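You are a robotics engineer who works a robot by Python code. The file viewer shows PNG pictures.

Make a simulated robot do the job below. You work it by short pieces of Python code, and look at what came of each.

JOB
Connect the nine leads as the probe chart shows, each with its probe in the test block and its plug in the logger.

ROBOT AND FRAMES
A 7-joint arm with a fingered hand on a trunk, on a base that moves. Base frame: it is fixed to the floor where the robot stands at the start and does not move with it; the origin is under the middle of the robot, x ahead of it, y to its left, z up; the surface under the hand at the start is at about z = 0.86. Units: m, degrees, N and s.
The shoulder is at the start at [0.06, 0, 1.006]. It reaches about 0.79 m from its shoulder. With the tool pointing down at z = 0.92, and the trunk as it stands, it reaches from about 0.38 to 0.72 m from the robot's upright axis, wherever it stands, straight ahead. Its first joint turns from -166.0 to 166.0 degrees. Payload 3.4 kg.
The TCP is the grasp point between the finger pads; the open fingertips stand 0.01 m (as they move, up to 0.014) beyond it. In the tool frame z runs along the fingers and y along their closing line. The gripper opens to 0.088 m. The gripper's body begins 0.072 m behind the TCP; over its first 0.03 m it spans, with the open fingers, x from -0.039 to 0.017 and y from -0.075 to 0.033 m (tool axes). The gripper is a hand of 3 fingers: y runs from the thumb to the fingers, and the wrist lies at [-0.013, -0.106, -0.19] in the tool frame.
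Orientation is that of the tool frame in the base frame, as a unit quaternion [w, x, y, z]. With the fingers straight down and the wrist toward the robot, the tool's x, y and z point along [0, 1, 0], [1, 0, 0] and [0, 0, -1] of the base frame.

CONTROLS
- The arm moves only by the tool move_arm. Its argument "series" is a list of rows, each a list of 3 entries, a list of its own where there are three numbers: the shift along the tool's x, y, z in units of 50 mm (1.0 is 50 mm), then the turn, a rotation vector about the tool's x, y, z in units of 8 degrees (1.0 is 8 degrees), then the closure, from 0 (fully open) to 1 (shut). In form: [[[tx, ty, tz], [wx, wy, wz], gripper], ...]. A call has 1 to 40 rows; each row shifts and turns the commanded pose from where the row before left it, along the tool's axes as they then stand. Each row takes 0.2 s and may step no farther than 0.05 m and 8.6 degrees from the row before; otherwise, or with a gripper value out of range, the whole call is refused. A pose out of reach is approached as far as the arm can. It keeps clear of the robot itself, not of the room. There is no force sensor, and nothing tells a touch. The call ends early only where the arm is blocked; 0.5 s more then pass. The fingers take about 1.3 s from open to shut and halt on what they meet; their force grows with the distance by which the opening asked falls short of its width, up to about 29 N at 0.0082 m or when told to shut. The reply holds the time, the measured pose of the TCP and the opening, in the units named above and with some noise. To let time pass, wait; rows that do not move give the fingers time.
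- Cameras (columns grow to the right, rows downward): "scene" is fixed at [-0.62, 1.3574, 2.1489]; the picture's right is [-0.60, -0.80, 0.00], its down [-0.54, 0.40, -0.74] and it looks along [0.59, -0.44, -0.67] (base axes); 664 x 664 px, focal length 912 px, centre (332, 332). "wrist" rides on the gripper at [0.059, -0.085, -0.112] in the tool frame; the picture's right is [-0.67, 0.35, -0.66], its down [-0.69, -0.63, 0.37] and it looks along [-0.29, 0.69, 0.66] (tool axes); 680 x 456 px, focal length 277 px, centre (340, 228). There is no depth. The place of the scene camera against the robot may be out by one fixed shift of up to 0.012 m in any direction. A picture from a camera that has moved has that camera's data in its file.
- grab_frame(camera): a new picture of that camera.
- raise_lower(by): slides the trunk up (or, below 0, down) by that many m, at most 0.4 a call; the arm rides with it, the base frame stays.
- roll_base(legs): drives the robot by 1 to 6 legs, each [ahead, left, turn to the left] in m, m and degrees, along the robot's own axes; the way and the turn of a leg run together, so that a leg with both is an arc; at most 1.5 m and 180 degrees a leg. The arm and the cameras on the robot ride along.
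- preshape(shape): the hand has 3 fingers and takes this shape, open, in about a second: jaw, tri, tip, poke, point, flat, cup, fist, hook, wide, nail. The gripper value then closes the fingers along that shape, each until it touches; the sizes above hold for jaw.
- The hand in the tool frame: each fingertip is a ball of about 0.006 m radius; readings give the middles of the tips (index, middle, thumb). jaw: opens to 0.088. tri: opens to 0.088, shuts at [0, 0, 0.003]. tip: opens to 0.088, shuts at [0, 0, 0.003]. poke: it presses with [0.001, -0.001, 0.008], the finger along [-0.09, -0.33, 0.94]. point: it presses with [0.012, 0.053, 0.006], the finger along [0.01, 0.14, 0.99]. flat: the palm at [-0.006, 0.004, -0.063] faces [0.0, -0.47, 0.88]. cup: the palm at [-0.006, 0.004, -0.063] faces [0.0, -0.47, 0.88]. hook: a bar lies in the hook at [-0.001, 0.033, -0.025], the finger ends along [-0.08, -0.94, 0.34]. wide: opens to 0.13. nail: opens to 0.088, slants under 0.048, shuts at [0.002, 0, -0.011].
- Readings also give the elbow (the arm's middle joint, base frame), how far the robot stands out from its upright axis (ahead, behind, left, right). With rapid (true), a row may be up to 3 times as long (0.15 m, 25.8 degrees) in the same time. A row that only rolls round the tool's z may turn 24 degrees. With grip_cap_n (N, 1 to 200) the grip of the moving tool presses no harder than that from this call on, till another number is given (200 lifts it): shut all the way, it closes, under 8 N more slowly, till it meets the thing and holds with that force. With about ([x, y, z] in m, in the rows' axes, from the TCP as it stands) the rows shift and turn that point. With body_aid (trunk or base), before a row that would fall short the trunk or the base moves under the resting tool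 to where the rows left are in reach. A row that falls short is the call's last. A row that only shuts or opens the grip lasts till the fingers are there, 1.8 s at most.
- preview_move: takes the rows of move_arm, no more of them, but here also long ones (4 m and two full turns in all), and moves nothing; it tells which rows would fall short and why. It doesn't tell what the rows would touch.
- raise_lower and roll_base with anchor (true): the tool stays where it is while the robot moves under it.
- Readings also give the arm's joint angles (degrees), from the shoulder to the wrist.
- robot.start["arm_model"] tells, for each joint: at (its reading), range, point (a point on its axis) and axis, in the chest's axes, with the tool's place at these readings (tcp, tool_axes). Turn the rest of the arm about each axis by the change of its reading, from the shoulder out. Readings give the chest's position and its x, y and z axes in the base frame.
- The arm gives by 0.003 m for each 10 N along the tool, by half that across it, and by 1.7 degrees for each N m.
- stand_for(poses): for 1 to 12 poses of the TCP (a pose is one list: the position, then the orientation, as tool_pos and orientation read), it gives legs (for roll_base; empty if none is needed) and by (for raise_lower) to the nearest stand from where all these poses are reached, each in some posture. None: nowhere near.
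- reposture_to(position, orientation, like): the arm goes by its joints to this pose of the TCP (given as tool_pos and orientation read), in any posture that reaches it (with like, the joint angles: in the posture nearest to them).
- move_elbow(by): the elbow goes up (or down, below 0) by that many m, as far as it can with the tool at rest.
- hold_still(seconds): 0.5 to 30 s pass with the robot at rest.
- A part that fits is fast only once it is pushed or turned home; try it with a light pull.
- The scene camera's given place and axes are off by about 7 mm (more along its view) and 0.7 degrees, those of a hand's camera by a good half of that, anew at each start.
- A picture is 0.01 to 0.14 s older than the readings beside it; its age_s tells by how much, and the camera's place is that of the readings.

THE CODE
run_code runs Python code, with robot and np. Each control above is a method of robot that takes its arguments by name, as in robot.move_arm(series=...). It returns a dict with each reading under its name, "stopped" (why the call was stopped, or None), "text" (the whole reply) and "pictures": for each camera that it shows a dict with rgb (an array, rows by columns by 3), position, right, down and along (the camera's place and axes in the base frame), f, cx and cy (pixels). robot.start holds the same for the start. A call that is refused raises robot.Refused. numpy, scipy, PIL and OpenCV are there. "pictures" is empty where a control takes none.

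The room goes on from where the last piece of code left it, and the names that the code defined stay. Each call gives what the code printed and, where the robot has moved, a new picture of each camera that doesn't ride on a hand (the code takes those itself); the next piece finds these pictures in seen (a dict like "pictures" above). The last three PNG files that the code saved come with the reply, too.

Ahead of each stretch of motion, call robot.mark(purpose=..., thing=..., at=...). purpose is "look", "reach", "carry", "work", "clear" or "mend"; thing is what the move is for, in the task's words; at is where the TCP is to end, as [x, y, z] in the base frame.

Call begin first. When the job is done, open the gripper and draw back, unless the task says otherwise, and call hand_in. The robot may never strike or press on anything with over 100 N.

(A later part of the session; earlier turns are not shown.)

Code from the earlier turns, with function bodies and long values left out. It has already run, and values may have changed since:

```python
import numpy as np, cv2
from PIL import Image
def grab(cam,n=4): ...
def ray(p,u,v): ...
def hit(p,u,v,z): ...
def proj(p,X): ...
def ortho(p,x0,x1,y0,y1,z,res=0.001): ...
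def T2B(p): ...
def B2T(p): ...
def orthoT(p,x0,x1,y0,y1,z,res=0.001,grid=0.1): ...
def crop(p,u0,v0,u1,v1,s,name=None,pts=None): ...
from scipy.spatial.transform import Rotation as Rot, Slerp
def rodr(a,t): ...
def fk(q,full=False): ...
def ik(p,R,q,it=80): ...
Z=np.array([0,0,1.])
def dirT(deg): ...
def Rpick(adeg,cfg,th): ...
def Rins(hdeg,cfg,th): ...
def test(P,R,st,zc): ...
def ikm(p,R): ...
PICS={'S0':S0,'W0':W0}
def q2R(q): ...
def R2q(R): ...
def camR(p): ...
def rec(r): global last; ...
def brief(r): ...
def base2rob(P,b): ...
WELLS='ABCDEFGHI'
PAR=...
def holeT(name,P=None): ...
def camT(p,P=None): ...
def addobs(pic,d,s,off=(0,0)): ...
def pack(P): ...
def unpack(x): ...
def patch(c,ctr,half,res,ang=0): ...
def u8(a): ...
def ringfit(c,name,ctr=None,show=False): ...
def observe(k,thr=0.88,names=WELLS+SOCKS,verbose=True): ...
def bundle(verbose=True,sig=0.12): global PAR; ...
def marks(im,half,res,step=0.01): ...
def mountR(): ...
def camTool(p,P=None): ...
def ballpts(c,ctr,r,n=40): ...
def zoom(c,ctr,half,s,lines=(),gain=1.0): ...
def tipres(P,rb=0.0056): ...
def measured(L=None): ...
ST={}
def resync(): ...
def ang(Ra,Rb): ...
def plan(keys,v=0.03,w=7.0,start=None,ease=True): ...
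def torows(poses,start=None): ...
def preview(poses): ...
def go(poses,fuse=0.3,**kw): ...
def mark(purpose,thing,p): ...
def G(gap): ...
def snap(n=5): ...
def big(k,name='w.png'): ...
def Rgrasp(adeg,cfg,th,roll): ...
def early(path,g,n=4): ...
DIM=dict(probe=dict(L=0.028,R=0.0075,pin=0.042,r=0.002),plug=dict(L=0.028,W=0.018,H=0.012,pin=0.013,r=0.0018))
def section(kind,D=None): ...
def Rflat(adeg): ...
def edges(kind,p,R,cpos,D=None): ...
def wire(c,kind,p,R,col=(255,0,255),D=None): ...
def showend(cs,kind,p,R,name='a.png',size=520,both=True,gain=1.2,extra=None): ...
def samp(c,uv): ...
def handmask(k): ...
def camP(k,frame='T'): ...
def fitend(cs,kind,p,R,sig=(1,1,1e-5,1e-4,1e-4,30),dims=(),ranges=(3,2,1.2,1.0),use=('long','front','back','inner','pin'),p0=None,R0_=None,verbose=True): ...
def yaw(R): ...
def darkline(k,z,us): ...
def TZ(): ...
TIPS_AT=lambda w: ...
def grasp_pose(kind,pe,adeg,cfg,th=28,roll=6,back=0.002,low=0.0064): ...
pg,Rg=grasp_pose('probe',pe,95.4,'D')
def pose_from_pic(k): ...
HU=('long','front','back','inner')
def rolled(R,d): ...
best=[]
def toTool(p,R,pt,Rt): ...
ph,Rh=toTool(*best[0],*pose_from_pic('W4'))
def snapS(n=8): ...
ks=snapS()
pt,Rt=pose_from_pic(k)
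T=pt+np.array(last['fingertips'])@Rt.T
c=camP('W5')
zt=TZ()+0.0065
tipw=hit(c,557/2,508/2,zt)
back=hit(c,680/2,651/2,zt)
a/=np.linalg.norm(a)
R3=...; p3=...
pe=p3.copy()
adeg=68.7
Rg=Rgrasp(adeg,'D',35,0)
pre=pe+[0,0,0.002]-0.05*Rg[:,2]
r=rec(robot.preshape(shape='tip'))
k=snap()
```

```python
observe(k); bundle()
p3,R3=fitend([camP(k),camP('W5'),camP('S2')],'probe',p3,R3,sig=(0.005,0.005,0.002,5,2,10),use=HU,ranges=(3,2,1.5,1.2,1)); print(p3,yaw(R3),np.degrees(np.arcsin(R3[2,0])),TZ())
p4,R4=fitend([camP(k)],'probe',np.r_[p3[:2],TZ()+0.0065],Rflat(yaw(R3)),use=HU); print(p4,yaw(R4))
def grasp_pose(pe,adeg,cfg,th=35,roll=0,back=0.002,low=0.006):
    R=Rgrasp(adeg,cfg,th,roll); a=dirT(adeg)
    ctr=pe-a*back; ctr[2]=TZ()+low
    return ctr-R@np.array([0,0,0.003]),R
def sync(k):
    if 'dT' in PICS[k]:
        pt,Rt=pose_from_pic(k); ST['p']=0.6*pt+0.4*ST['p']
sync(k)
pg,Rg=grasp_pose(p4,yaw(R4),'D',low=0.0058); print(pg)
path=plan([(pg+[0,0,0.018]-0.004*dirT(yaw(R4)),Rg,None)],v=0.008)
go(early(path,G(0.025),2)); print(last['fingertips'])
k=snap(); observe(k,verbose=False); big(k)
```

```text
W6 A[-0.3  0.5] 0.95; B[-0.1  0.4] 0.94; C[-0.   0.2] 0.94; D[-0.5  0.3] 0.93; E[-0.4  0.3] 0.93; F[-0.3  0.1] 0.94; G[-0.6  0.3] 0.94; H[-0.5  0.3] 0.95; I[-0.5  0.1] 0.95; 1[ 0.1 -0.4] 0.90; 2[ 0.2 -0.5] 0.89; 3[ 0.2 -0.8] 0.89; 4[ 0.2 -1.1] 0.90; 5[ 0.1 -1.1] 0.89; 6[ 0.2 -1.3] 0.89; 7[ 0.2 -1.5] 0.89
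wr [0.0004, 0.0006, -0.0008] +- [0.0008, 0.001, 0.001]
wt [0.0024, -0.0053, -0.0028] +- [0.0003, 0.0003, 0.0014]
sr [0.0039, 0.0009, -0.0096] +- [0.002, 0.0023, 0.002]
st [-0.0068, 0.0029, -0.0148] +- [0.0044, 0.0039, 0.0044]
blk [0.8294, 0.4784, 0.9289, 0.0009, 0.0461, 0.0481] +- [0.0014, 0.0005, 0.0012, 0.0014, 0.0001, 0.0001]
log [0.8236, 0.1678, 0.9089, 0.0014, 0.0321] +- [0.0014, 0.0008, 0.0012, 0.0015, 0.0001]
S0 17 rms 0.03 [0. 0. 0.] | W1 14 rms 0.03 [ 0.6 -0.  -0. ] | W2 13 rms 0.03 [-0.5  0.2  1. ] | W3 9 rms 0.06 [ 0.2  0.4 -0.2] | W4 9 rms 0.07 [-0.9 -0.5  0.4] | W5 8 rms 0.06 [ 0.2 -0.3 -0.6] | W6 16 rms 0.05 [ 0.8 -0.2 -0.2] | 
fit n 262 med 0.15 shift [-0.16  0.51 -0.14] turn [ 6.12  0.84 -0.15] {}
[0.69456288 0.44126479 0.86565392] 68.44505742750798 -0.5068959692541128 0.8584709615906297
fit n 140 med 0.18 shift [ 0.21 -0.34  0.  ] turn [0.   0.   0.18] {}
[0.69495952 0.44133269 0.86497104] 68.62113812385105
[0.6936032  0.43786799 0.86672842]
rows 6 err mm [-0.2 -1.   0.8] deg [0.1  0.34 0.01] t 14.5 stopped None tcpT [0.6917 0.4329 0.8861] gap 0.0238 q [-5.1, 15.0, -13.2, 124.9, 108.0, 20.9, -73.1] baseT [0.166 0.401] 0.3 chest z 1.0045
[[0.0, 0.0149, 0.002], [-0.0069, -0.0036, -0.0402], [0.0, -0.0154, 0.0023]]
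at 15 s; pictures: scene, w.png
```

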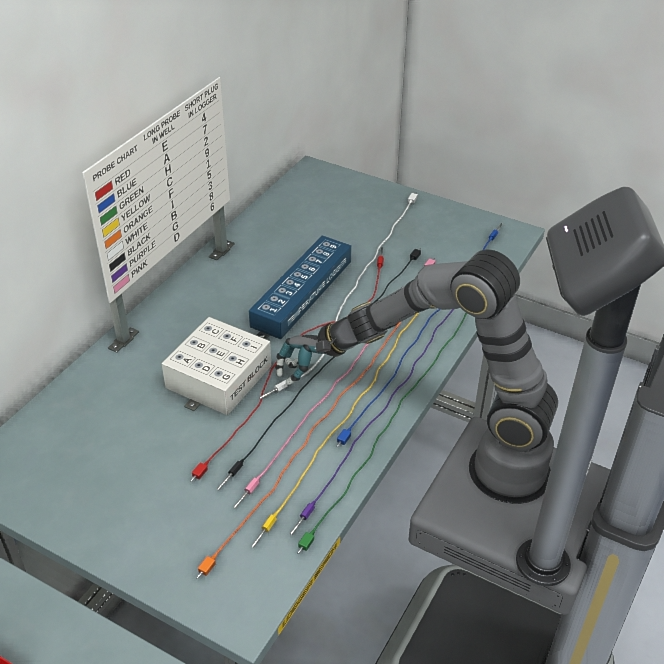

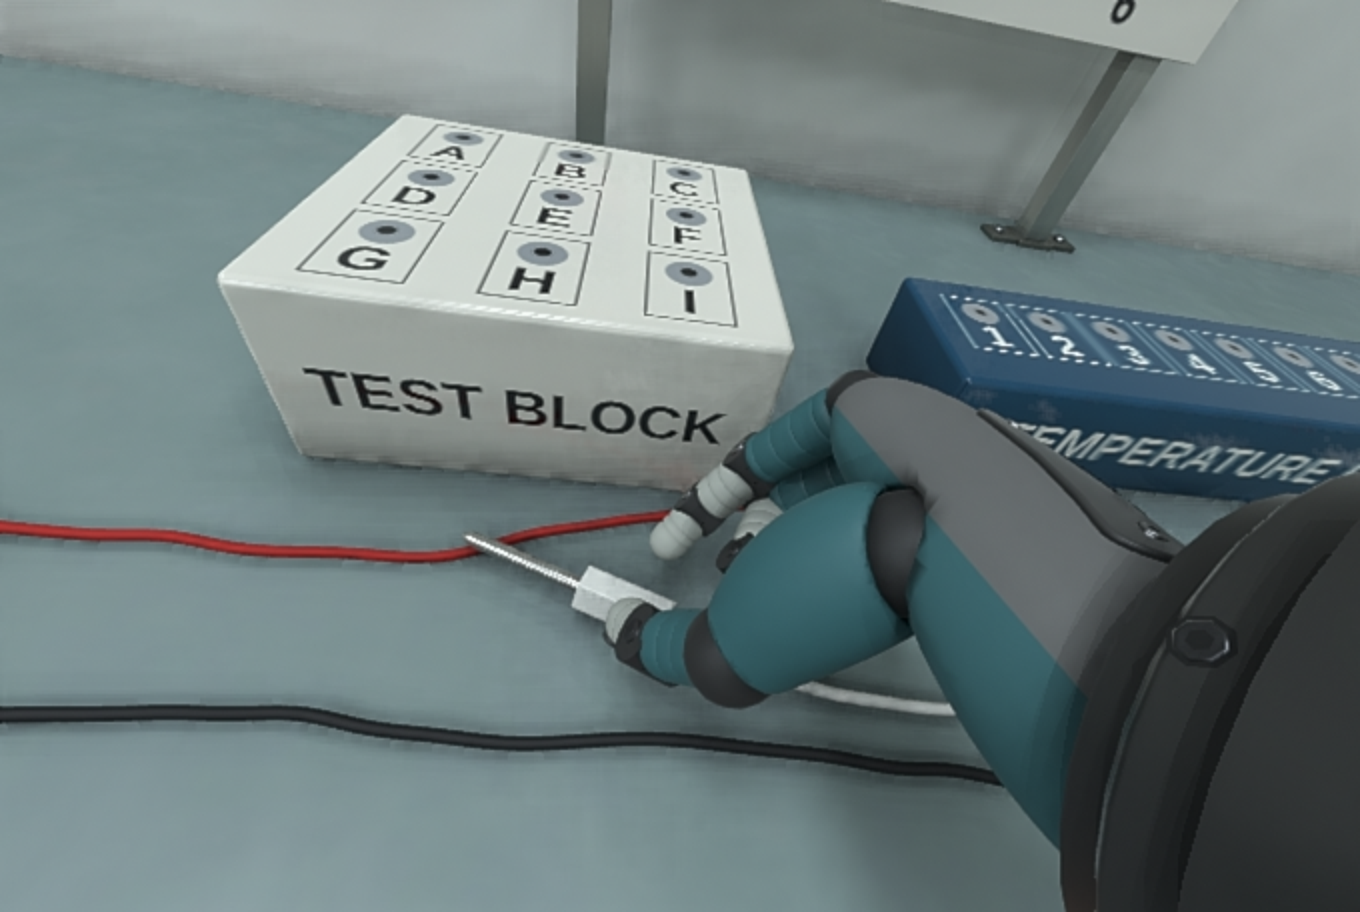

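```python
bundle(False)
ks=snapS()
c=camTool(PICS[k]); tp=np.array(last['fingertips']); c3=camTool(PICS['W3']); tp3=np.array(PICS['W3']['L']['tips'])
pt,Rt=pose_from_pic(k); cs=camT(PICS[ks]); T=pt+tp@Rt.T
Image.fromarray(np.hstack([zoom(c,(335,290),45,6,[ballpts(c,t,0.0056) for t in tp],1.2),zoom(c3,(335,290),45,6,[ballpts(c3,t,0.0056) for t in tp3],1.2),zoom(cs,proj(cs,pt),15,18,[ballpts(cs,t,0.0056) for t in T])])).save('a.png')
```

```text
at 15 s; pictures: a.png
```

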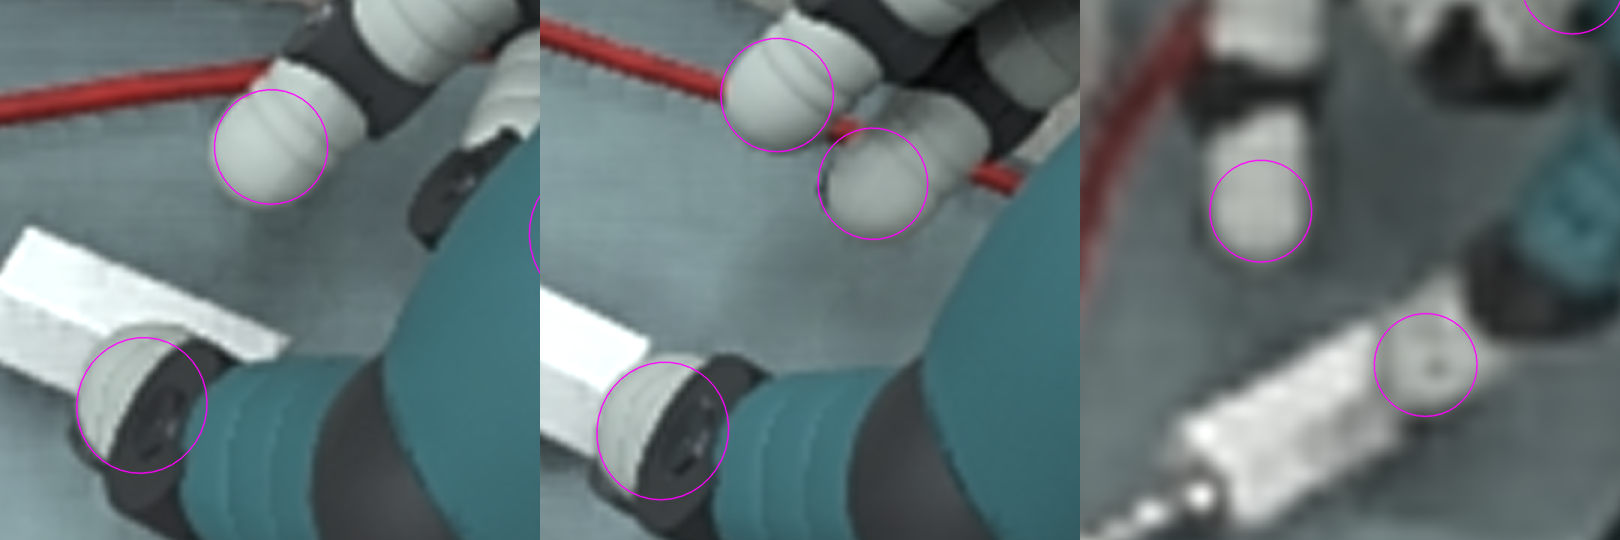

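```python
def grasp_pose(pe,adeg,cfg,th=35,roll=0,back=0.002,low=0.0056):
    R=Rgrasp(adeg,cfg,th,roll); a=dirT(adeg)
    ctr=pe-a*back; ctr[2]=TZ()+low
    return ctr-R@np.array([0,0,0.002]),R
sync(k)
p4,R4=fitend([camP('W6')],'probe',np.r_[p3[:2],TZ()+0.0065],Rflat(yaw(R3)),use=HU); print(p4,yaw(R4))
pg,Rg=grasp_pose(p4,yaw(R4),'D',low=0.0054); print(pg)
path=early(plan([(pg,Rg,None)],v=0.007),G(0.030),1)
go(path,fuse=0); print(last['fingertips'])
k=snap(); observe(k,verbose=False); bundle(False); pt,Rt=pose_from_pic(k); print('pic pose - cmd',((pt-pg)*1e3).round(1))
T=pt+np.array(last['fingertips'])@Rt.T; print(((T-p4)@R4*1e3).round(1))
go([(pg,Rg,1.0)],fuse=0,grip_cap_n=7); print(last['fingertips'])
k=snap(); ks=snapS(); observe(k,verbose=False); bundle(False); pt,Rt=pose_from_pic(k); print('pic pose - cmd',((pt-pg)*1e3).round(1))
p5,R5=fitend([camP(k),camP(ks)],'probe',p4,R4,sig=(0.003,0.003,0.002,15,3,4),use=HU+('pin',),ranges=(3,2,1.5,1.2,1))
T=pt+np.array(last['fingertips'])@Rt.T; print(((T-p5)@Rflat(yaw(R5))*1e3).round(1))
showend([camP(k),camP(ks)],'probe',p5,R5,size=600,gain=1.0,extra=lambda c:[(ballpts(c,t,0.0056),(255,255,0)) for t in T])
```

```text
fit n 140 med 0.19 shift [ 0.04 -0.18  0.  ] turn [0.   0.   0.22] {}
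[0.69474376 0.44124083 0.86499429] 68.66658264240859
[0.69359884 0.43830932 0.86553256]
rows 5 err mm [-1.3 -2.5  4. ] deg [ 0.34 -0.41 -0.06] t 16.1 stopped None tcpT [0.6927 0.435  0.8706] gap 0.0291 q [-6.3, 18.2, -14.2, 125.3, 117.8, 23.1, -82.2] baseT [0.166 0.401] 0.3 chest z 1.0065
[[0.001, 0.02, 0.004], [-0.0068, -0.0033, -0.0388], [0.0013, -0.021, 0.003]]
pic pose - cmd [-0.6 -1.5  3.4]
[[ -1.6 -20.    1.3]
 [-32.8   3.4  31.5]
 [ -1.9  21.    2.1]]
rows 1 err mm [ 0.4 -1.7  4.3] deg [ 0.07 -0.67 -0.06] t 17.0 stopped None tcpT [0.6937 0.4354 0.8703] gap 0.012 q [-6.6, 18.2, -14.4, 125.3, 118.7, 23.0, -83.1] baseT [0.166 0.401] 0.3 chest z 1.0064
[[0.0002, 0.0136, 0.0036], [-0.0068, -0.0033, -0.0388], [0.0008, -0.0144, 0.0029]]
pic pose - cmd [ 0.8 -1.7  4.1]
fit n 211 med 0.1 shift [ 0.39 -1.18  0.3 ] turn [-2.32 -0.89  1.51] {}
[[ -3.  -13.7   1.7]
 [-32.7   4.4  32.1]
 [ -2.1  14.3   2.3]]
at 17 s; pictures: scene, a.png
```

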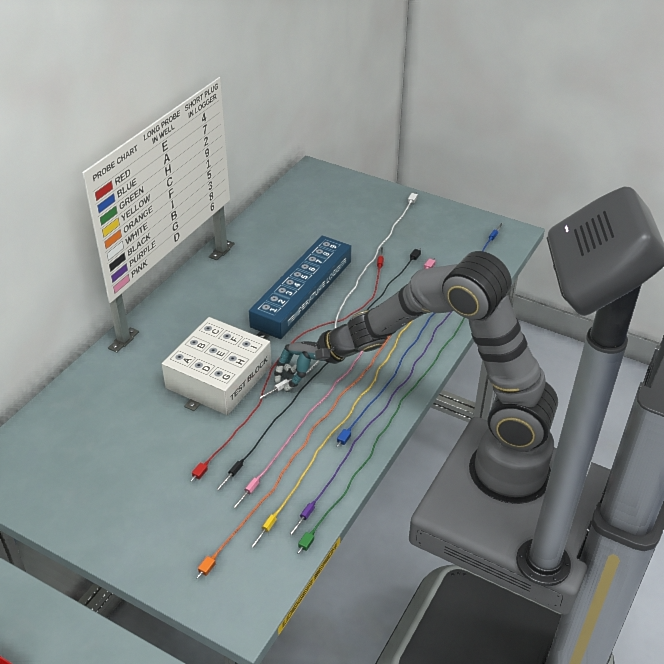

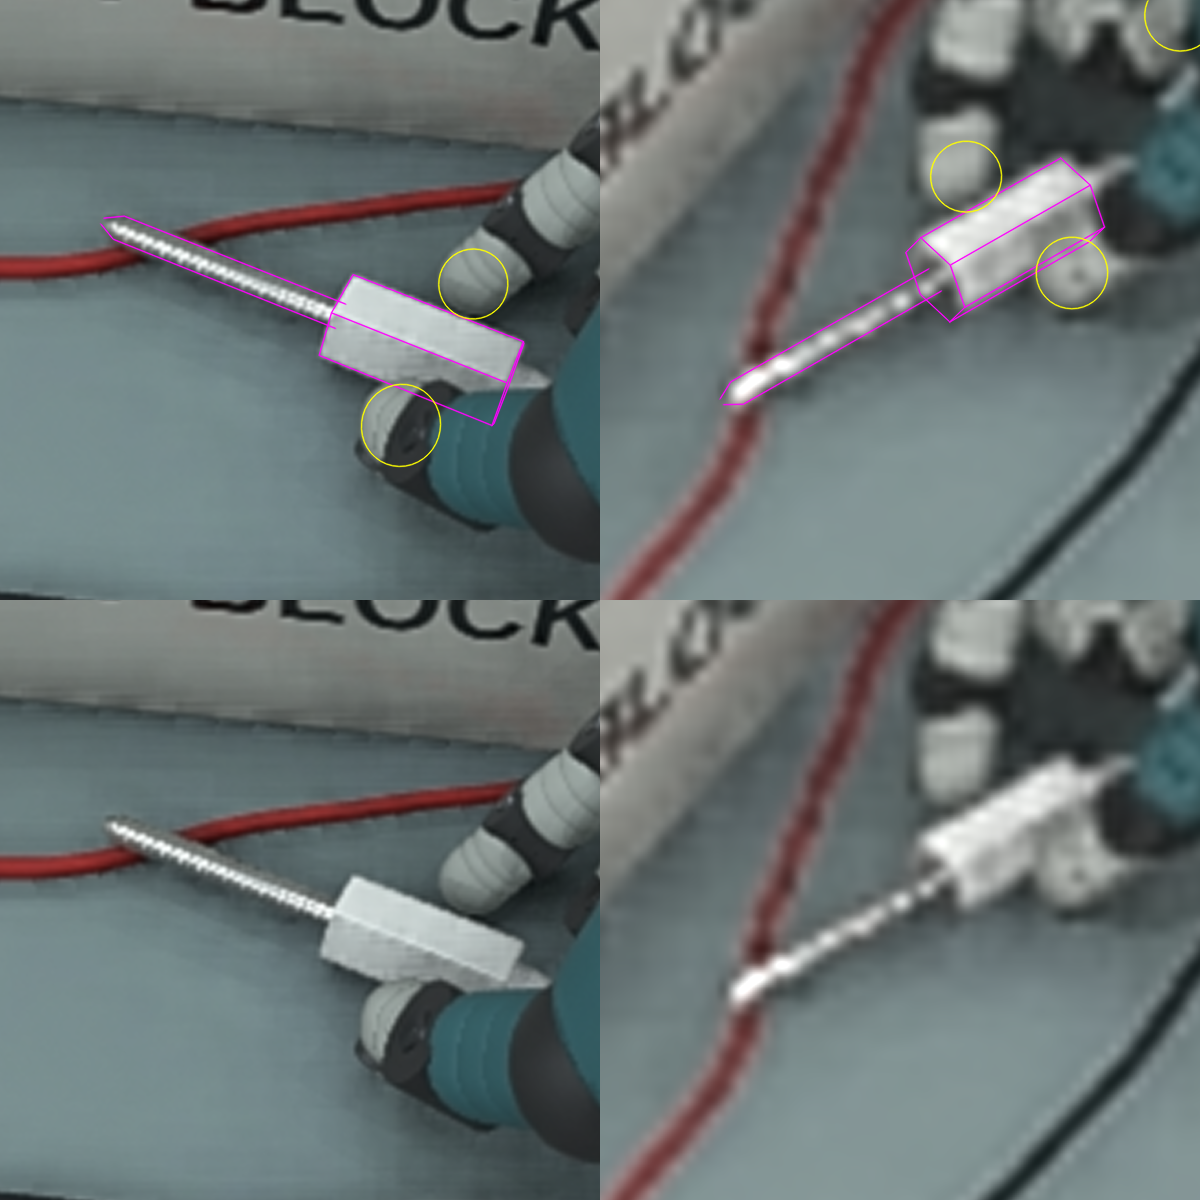

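```python
p_a=pg+[0,-0.001,0.0033]
go([(p_a,Rg,1.0),(p_a,Rg,1.0)]+plan([(p_a+[0,0,0.016],Rg,1.0)],v=0.006,start=(p_a,Rg,1.0)),fuse=0); print(last['fingertips'])
k0=k; ph,Rh=toTool(p5,R5,*pose_from_pic(k0))
k=snap(); ks=snapS(); observe(k,verbose=False); bundle(False); pt,Rt=pose_from_pic(k); print('pic pose - cmd',((pt-ST['p'])*1e3).round(1))
p5,R5=fitend([camP(k),camP(ks)],'probe',pt+Rt@ph,Rt@Rh,sig=(0.003,0.003,0.002,15,5,4),use=HU+('pin',),ranges=(3,2,1.5,1.2,1))
T=pt+np.array(last['fingertips'])@Rt.T; print(((T-p5)@Rflat(yaw(R5))*1e3).round(1))
showend([camP(k),camP(ks)],'probe',p5,R5,size=600,gain=1.0,extra=lambda c:[(ballpts(c,t,0.0056),(255,255,0)) for t in T])
```

```text
rows 6 err mm [0.7 0.5 0.9] deg [ 0.09 -0.17 -0.05] t 18.6 stopped None tcpT [0.6943 0.4369 0.886 ] gap 0.005 q [-5.6, 15.2, -13.1, 124.8, 110.1, 20.7, -74.7] baseT [0.166 0.401] 0.3 chest z 1.0063
[[-0.0002, 0.0105, 0.0046], [-0.0069, -0.003, -0.0462], [0.0005, -0.0131, 0.0023]]
pic pose - cmd [0.8 0.9 0.4]
fit n 227 med 0.18 shift [-0.58  1.56 -0.14] turn [-3.65  2.97 -1.27] {}
[[ -1.7 -12.2   0.7]
 [-36.4   1.5  38.4]
 [ -2.4  11.4   3. ]]
at 19 s; pictures: scene, a.png
```

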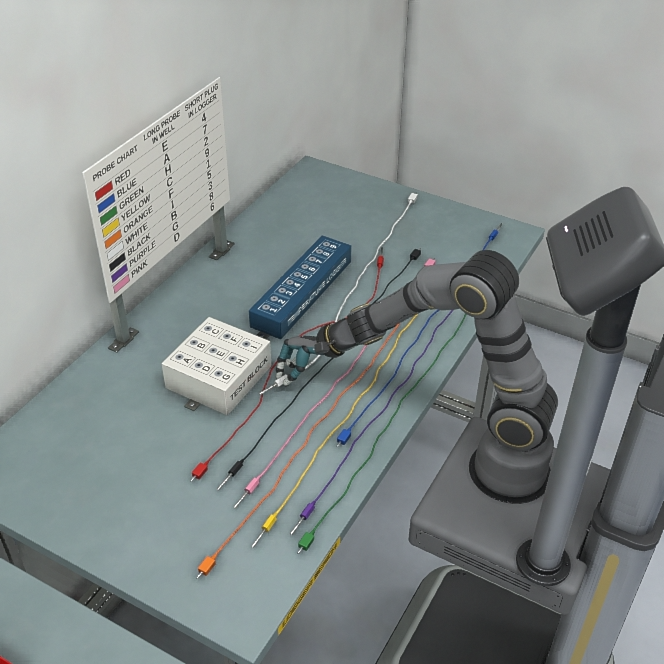

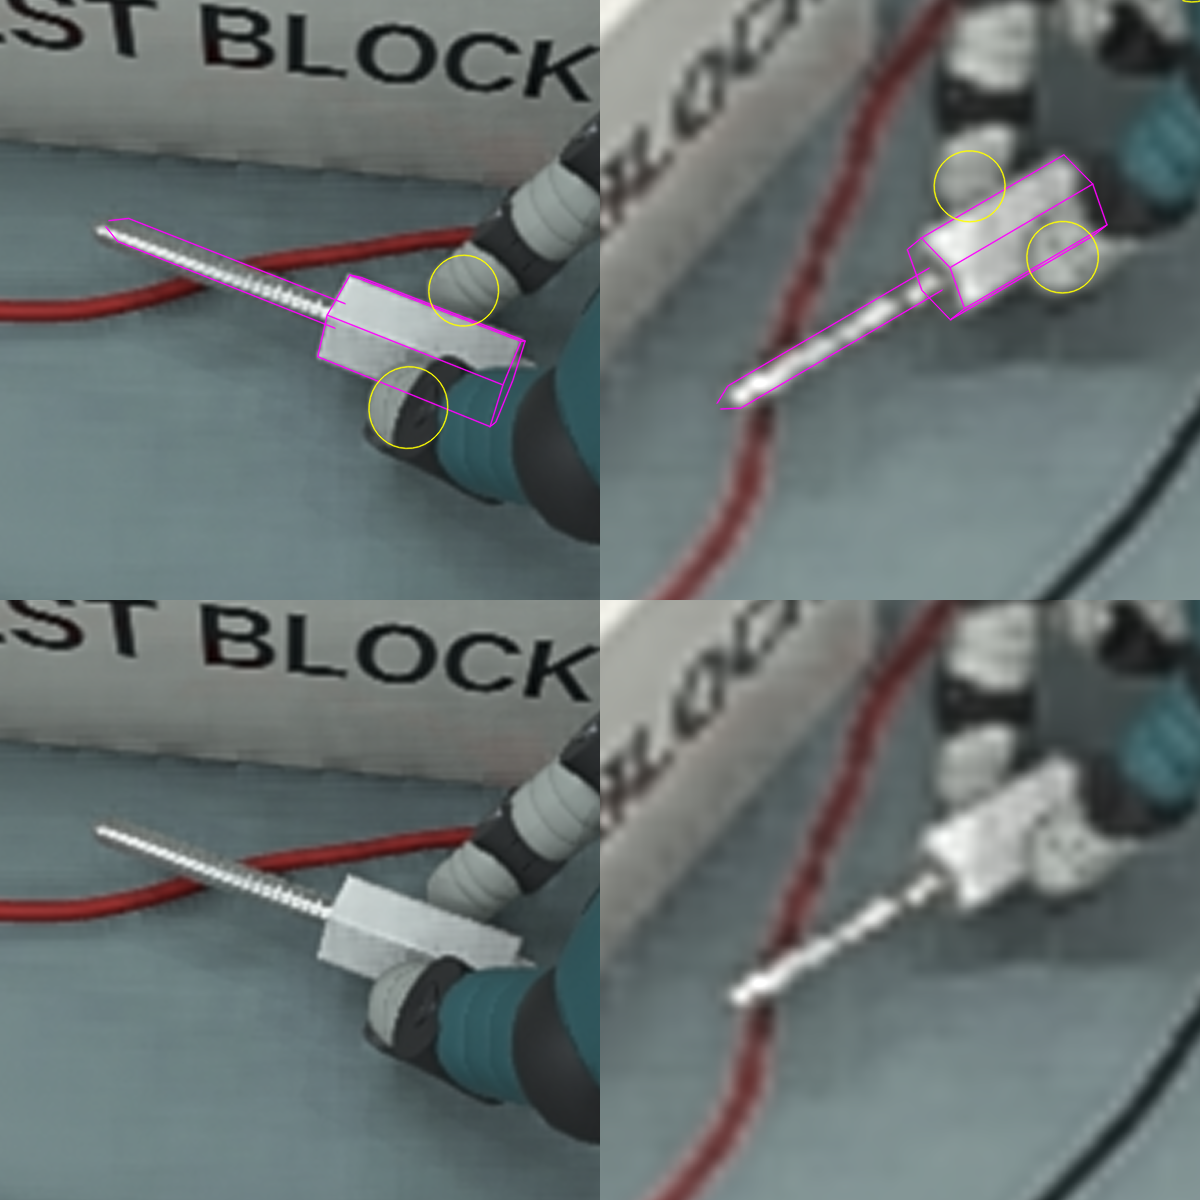

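```python
def edgescore(cs,kind,p,R):
    tot=0
    for c in cs:
        for a,b,t in edges(kind,p,R,c['position']):
            if t=='tip': continue
            A,B=proj(c,a),proj(c,b); ln=np.linalg.norm(B-A)
            if ln<3: continue
            s=np.linspace(1/ln,1-1/ln,max(1,int(ln))); uv=A+np.outer(s,B-A); nrm=np.array([-(B-A)[1],(B-A)[0]])/ln
            I=samp(c,uv[:,None,:]+np.array([-1.5,-0.5,0.5,1.5])[None,:,None]*nrm)
            g=np.linalg.norm(I[:,2]-I[:,1],axis=1)-0.5*(np.linalg.norm(I[:,1]-I[:,0],axis=1)+np.linalg.norm(I[:,3]-I[:,2],axis=1))
            H_,W_=c['rgb'].shape[:2]
            if c.get('mask') is not None: g=g*(c['mask'][np.clip(uv[:,1].astype(int),0,H_-1),np.clip(uv[:,0].astype(int),0,W_-1)]==0)
            tot+=np.tanh(g/15).sum()*(0.4 if t=='pin' else 1)
    return tot
def multifit(cs,kind,p,R,rolls=(-20,0,20),pitches=(0,),yaws=(0,),sig=(0.003,0.003,0.003,12,5,4),use=HU+('pin',),ranges=(3,2,1.5,1.2,1),top=3):
    out=[]
    for rl in rolls:
      for pi in pitches:
        for yw in yaws:
            Rs=R@Rot.from_rotvec([0,pi,yw],degrees=True).as_matrix()
            try: a,b=fitend(cs,kind,p,rolled(Rs,rl),sig=sig,use=use,ranges=ranges,verbose=False)
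            except Exception as e: continue
            out.append((edgescore(cs,kind,a,b),a,b))
    out.sort(key=lambda t:-t[0])
    for s,a,b in out[:top]: print('score',round(s,1),'shift',(R.T@(a-p)*1e3).round(1),'turn',Rot.from_matrix(R.T@b).as_rotvec(degrees=True).round(1))
    return out[0][1:]
p6,R6=multifit([camP(k),camP(ks)],'probe',pt+Rt@ph,Rt@Rh,rolls=(-30,-20,-10,0,10,20),pitches=(-3,0,3),top=6)
showend([camP(k),camP(ks)],'probe',p6,R6,size=700,gain=1.0,both=False,extra=lambda c:[(ballpts(c,t,0.0056),(255,255,0)) for t in T])
print(((T-p6)@R6*1e3).round(1)); ph,Rh=toTool(p6,R6,pt,Rt); print((ph*1e3).round(1),Rh[:,0].round(3))
```

```text
score 209.4 shift [-0.3  1.2 -0.8] turn [-3.9  0.2  0.2]
score 202.7 shift [-0.3  1.1 -0.8] turn [56.3  0.2  0.6]
score 202.5 shift [-0.3  1.3 -0.7] turn [-3.   0.1  0.9]
score 199.8 shift [-0.3  1.3 -0.6] turn [-2.9 -0.1  1.3]
score 199.6 shift [-0.3  1.3 -0.6] turn [-2.7 -0.   1.3]
score 199.4 shift [-0.3  1.3 -0.6] turn [-2.7 -0.2  1.3]
[[ -2.4 -11.8   0.2]
 [-36.3  -1.   39.4]
 [ -2.3  11.4   4.8]]
[ 0.7 -1.3  6.8] [ 0.822 -0.032  0.568]
at 19 s; pictures: a.png
```

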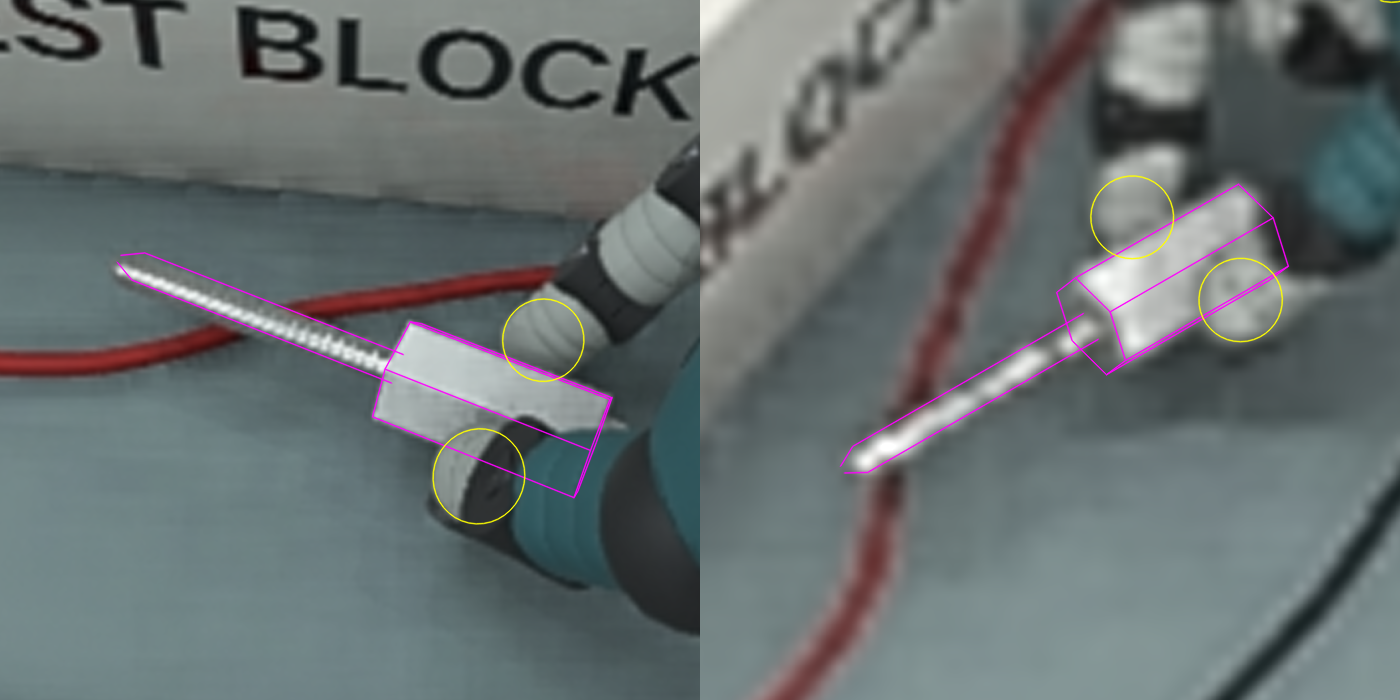

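```python
HS=np.array([[0,0.012,0.003,0.007],[0.001,0.022,-0.006,0.0075],[0.004,0.031,-0.022,0.0085],[0.005,0.03,-0.037,0.008],[0.006,0.028,-0.052,0.010],
 [-0.009,0.02,-0.022,0.0085],[-0.01,0.026,-0.037,0.008],[-0.012,0.026,-0.052,0.011],[-0.008,0.004,-0.026,0.008],
 [0,-0.012,0.003,0.007],[0,-0.022,-0.008,0.0085],[0,-0.03,-0.03,0.010],[-0.002,-0.028,-0.055,0.015],
 [-0.006,0.005,-0.075,0.02],[-0.01,-0.025,-0.095,0.025],[-0.013,-0.055,-0.122,0.037],[-0.013,-0.08,-0.155,0.038],[-0.013,-0.106,-0.19,0.052],[0.063,-0.093,-0.12,0.021]])
HN=['itip','idip','ipip','iprox','imcp','mpip','mprox','mmcp','mdip','ttip','tip_','tmcp','tbase','palm','heel','flange','flange2','wrist','camera']
DONE={}
def boxes():
    b=PAR['blk']; l=PAR['log']
    B=[('block',np.array([b[0]-0.085,b[1]-0.078,0]),np.array([b[0]+0.066,b[1]+0.078,b[2]])),('logger',np.array([l[0]-0.056,l[1]-0.154,0]),np.array([l[0]+0.026,l[1]+0.154,l[2]])),
       ('table',np.array([0.42,-0.33,0]),np.array([1.1,0.96,TZ()])),('chart',np.array([1.03,0.05,0.9]),np.array([1.06,0.6,1.4]))]
    for h in DONE:
        c=holeT(h); r=0.0075 if h in WELLS else 0.009
        B.append(('in '+h,c-[r,r,0],c+[r,r,0.028])); B.append(('tail '+h,c-[0.003,0.003,0],c+[0.003,0.003,0.042]))
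    return B
def clearance(poses,held=None,skip=(),n=4,verbose=True):
    out={}; prev=(ST['p'],ST['R']); B=boxes(); seq=[]
    for p,R,g in poses:
        sl=Slerp([0,1],Rot.from_matrix([prev[1],R]))
        for t in (1/3,2/3,1): seq.append((prev[0]+(p-prev[0])*t,sl(t).as_matrix()))
        prev=(p,R)
    if len(poses)==1: seq=seq[-1:]
    S=HS; N=list(HN)
    if held is not None:
        kind,ph,Rh=held; D=DIM[kind]
        S=np.vstack([S]+[np.r_[ph+Rh[:,0]*d,r] for d,r in [(0,0.008),(0.008,0.008),(0.014+D['pin']/2,0.002),(0.012+D['pin'],0.002)]]); N+=['body','body','pin','pin']
    for i,(p,R) in enumerate(seq):
        C=p+S[:,:3]@R.T
        for nm,lo,hi in B:
            if nm in skip: continue
            d=np.linalg.norm(np.maximum(np.maximum(lo-C,C-hi),0),axis=1)-S[:,3]; j=d.argmin()
            if nm not in out or d[j]<out[nm][0]: out[nm]=(d[j],N[j],i//3)
    o=sorted(out.items(),key=lambda t:t[1][0])
    if verbose: print('clear:',', '.join(f'{nm} {d*1e3:.0f}mm {w}@{i}' for nm,(d,w,i) in o[:n]))
    return o[0][1][0]
def Rup(ax,hdeg):
    """tool orientation that stands the held axis upright, with the fingers heading along hdeg"""
    ax=ax/np.linalg.norm(ax); e=np.array([0,0,1.])-ax*ax[2]; e/=np.linalg.norm(e); h=dirT(hdeg)
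    return np.stack([-Z,h,np.cross(-Z,h)],1)@np.stack([ax,e,np.cross(ax,e)],1).T
def tipof(kind,p,R): return p+R[:,0]*(DIM[kind]['L']/2+DIM[kind]['pin'])
def over(hole,kind,ph,Rh,hdeg,height):
    R=Rup(Rh[:,0],hdeg); return holeT(hole)+[0,0,height]-R@tipof(kind,ph,Rh),R
def mixR(Ra,Rb,t): return Slerp([0,1],Rot.from_matrix([Ra,Rb]))(t).as_matrix()
pH,RH=over('I','probe',ph,Rh,-50,0.008); print(pH,ang(ST['R'],RH))
p0_=ST['p']
path=plan([(p0_+[-0.005,0,0.05],mixR(ST['R'],RH,0.2),None),(np.array([0.72,0.44,1.005]),mixR(ST['R'],RH,0.7),None),(pH+[-0.004,0,0.008],RH,None),(pH,RH,None)],v=0.025,w=7)
clearance(path,('probe',ph,Rh)); preview(path)
pI,_=over('I','probe',ph,Rh,-50,-0.042); clearance([(pI,RH,1)])
```

```text
[0.78041585 0.43526632 0.99726279] 103.96816518054938
clear: block 8mm pin@16, table 16mm body@0, logger 85mm mmcp@0, chart 228mm idip@16
preview 17 rows: every row is in reach
fingertips at the last pose, as now bent (base frame): [[0.541, 0.723, 0.996], [0.502, 0.727, 1.03], [0.53, 0.703, 0.996]]
clear: block 9mm ttip@0, table 80mm ttip@0, logger 103mm ttip@0, chart 228mm idip@0
at 19 s; pictures: scene
```

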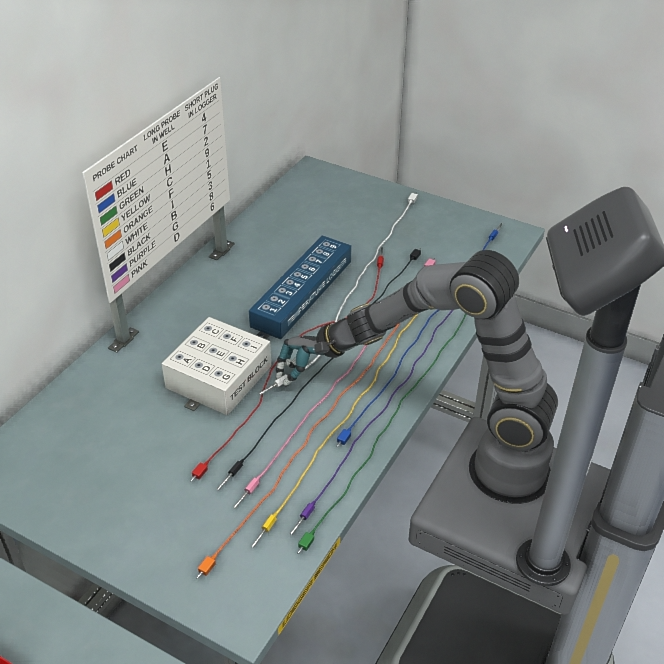

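```python
mark('carry','white lead probe',pI)
go(path); print(last['fingertips'])
k=snap(); ks=snapS(); big(k); observe(k); bundle(); pt,Rt=pose_from_pic(k); print('pic pose - cmd',((pt-ST['p'])*1e3).round(1))
showend([camP(k),camP(ks)],'probe',pt+Rt@ph,Rt@Rh,size=600,gain=1.0)
```

```text
rows 17 err mm [ 0.7 -1.4  1.8] deg [ 0.19 -0.35 -0.32] t 23.0 stopped None tcpT [0.7813 0.4328 0.9992] gap 0.0 q [-42.2, 18.0, -34.6, 106.7, -105.2, 11.3, 56.8] baseT [0.166 0.401] 0.3 chest z 1.0066
[[0.0016, 0.002, 0.003], [-0.0071, -0.0017, -0.0488], [-0.0002, -0.005, 0.0019]]
W11 D[5.  1.9] 0.92; E[4.9 0.8] 0.92; F[4.7 0. ] 0.90; G[3.9 2. ] 0.93; H[3.9 0.6] 0.90; I[ 3.7 -0. ] 0.94; 2[ 4. -3.] 0.89
wr [0.0009, -0.0003, -0.0019] +- [0.0005, 0.0005, 0.0005]
wt [0.0023, -0.0054, -0.0041] +- [0.0003, 0.0003, 0.0011]
sr [0.0042, 0.0007, -0.0106] +- [0.0019, 0.002, 0.0019]
st [-0.0057, 0.0034, -0.0118] +- [0.004, 0.0038, 0.004]
blk [0.8277, 0.4789, 0.9299, 0.0021, 0.046, 0.048] +- [0.0011, 0.0004, 0.0008, 0.0008, 0.0001, 0.0001]
log [0.8224, 0.1687, 0.9098, 0.0029, 0.032] +- [0.001, 0.0006, 0.0009, 0.0011, 0.0001]
S0 17 rms 0.03 [0. 0. 0.] | W4 9 rms 0.07 [-1.1 -0.1  0.4] | W5 8 rms 0.05 [ 0.   0.1 -0.6] | W6 16 rms 0.09 [ 0.4 -0.1 -0.4] | W7 12 rms 0.07 [-0.1  1.2  0.3] | W8 9 rms 0.08 [1.  0.5 0.5] | W9 9 rms 0.08 [ 0.2 -0.9  0.4] | 
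pic pose - cmd [ 0.2 -0.5  0.4]
at 23 s; pictures: scene, w.png, a.png
```

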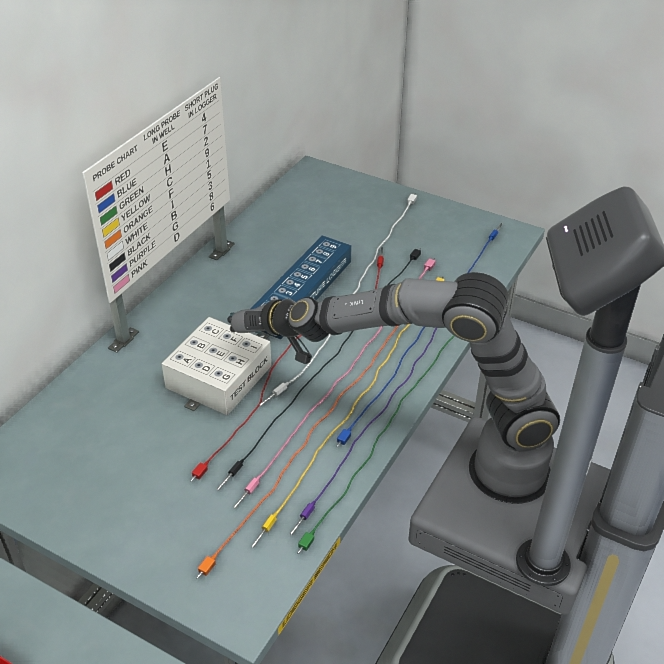

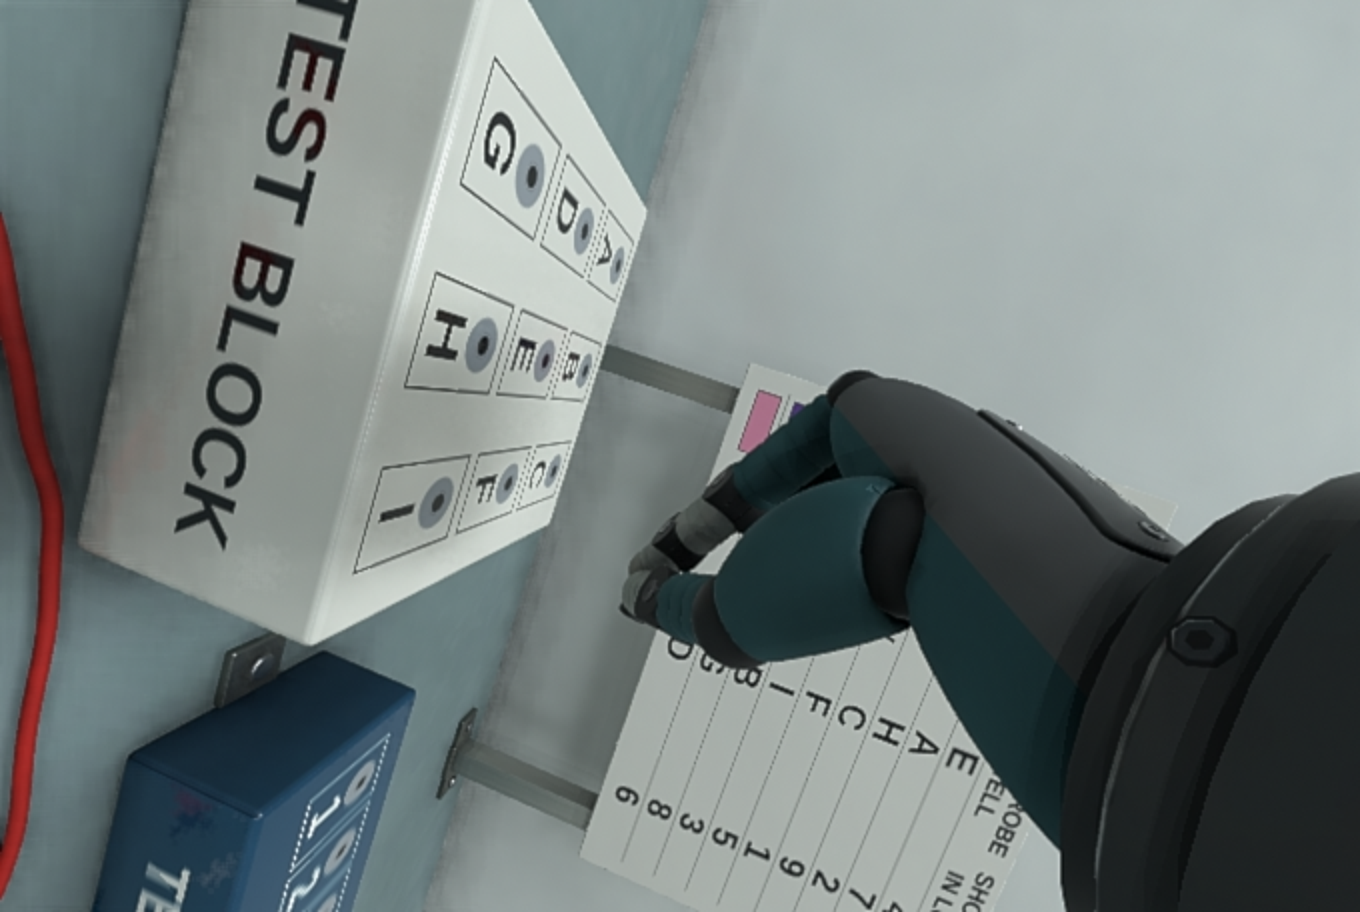

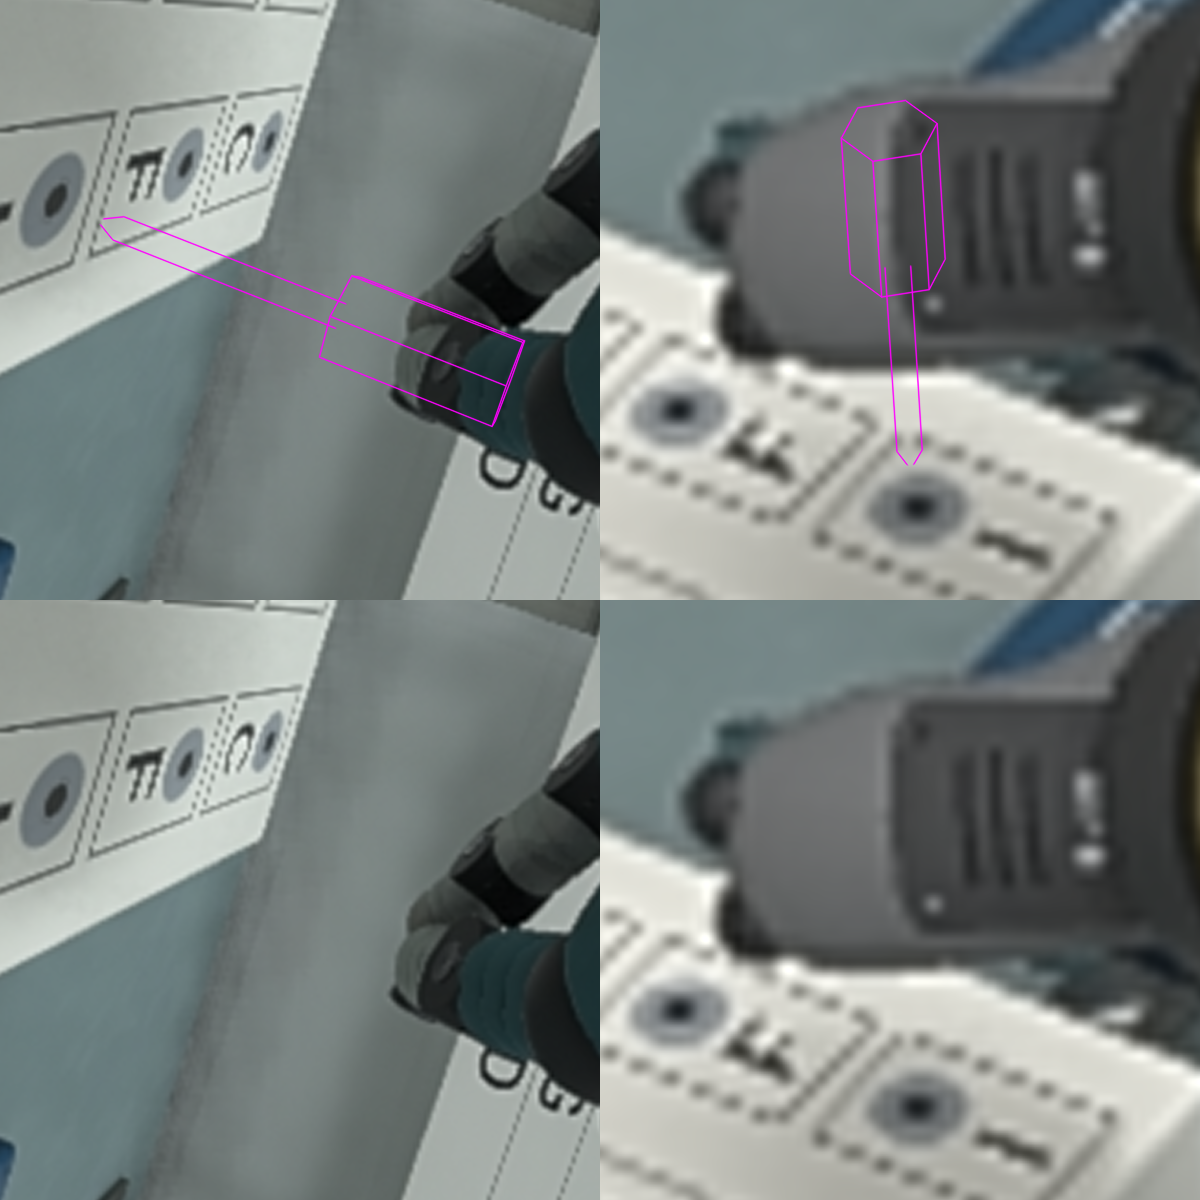

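```python
mark('mend','white lead probe',[0.69,0.445,0.868])
r=rec(robot.preshape(shape='nail')); brief(r); print(r['fingertips']); ST['g']=0.0
k=snap(); ks=snapS(); big(k)
Image.fromarray(marks(patch(camT(PICS[ks]),[0.69,0.45,TZ()+0.0065],0.09,0.0002),0.09,0.0002)).save('b.png')
```

```text
t 23.9 stopped None tcpT [0.7813 0.4327 0.9992] gap 0.0802 q [-42.2, 18.0, -34.7, 106.7, -105.2, 11.3, 56.8] baseT [0.166 0.401] 0.3 chest z 1.0066
[[0.0003, 0.0436, 0.0022], [-0.0067, -0.0029, -0.0415], [0.0007, -0.0457, 0.0017]]
at 24 s; pictures: scene, w.png, b.png
```

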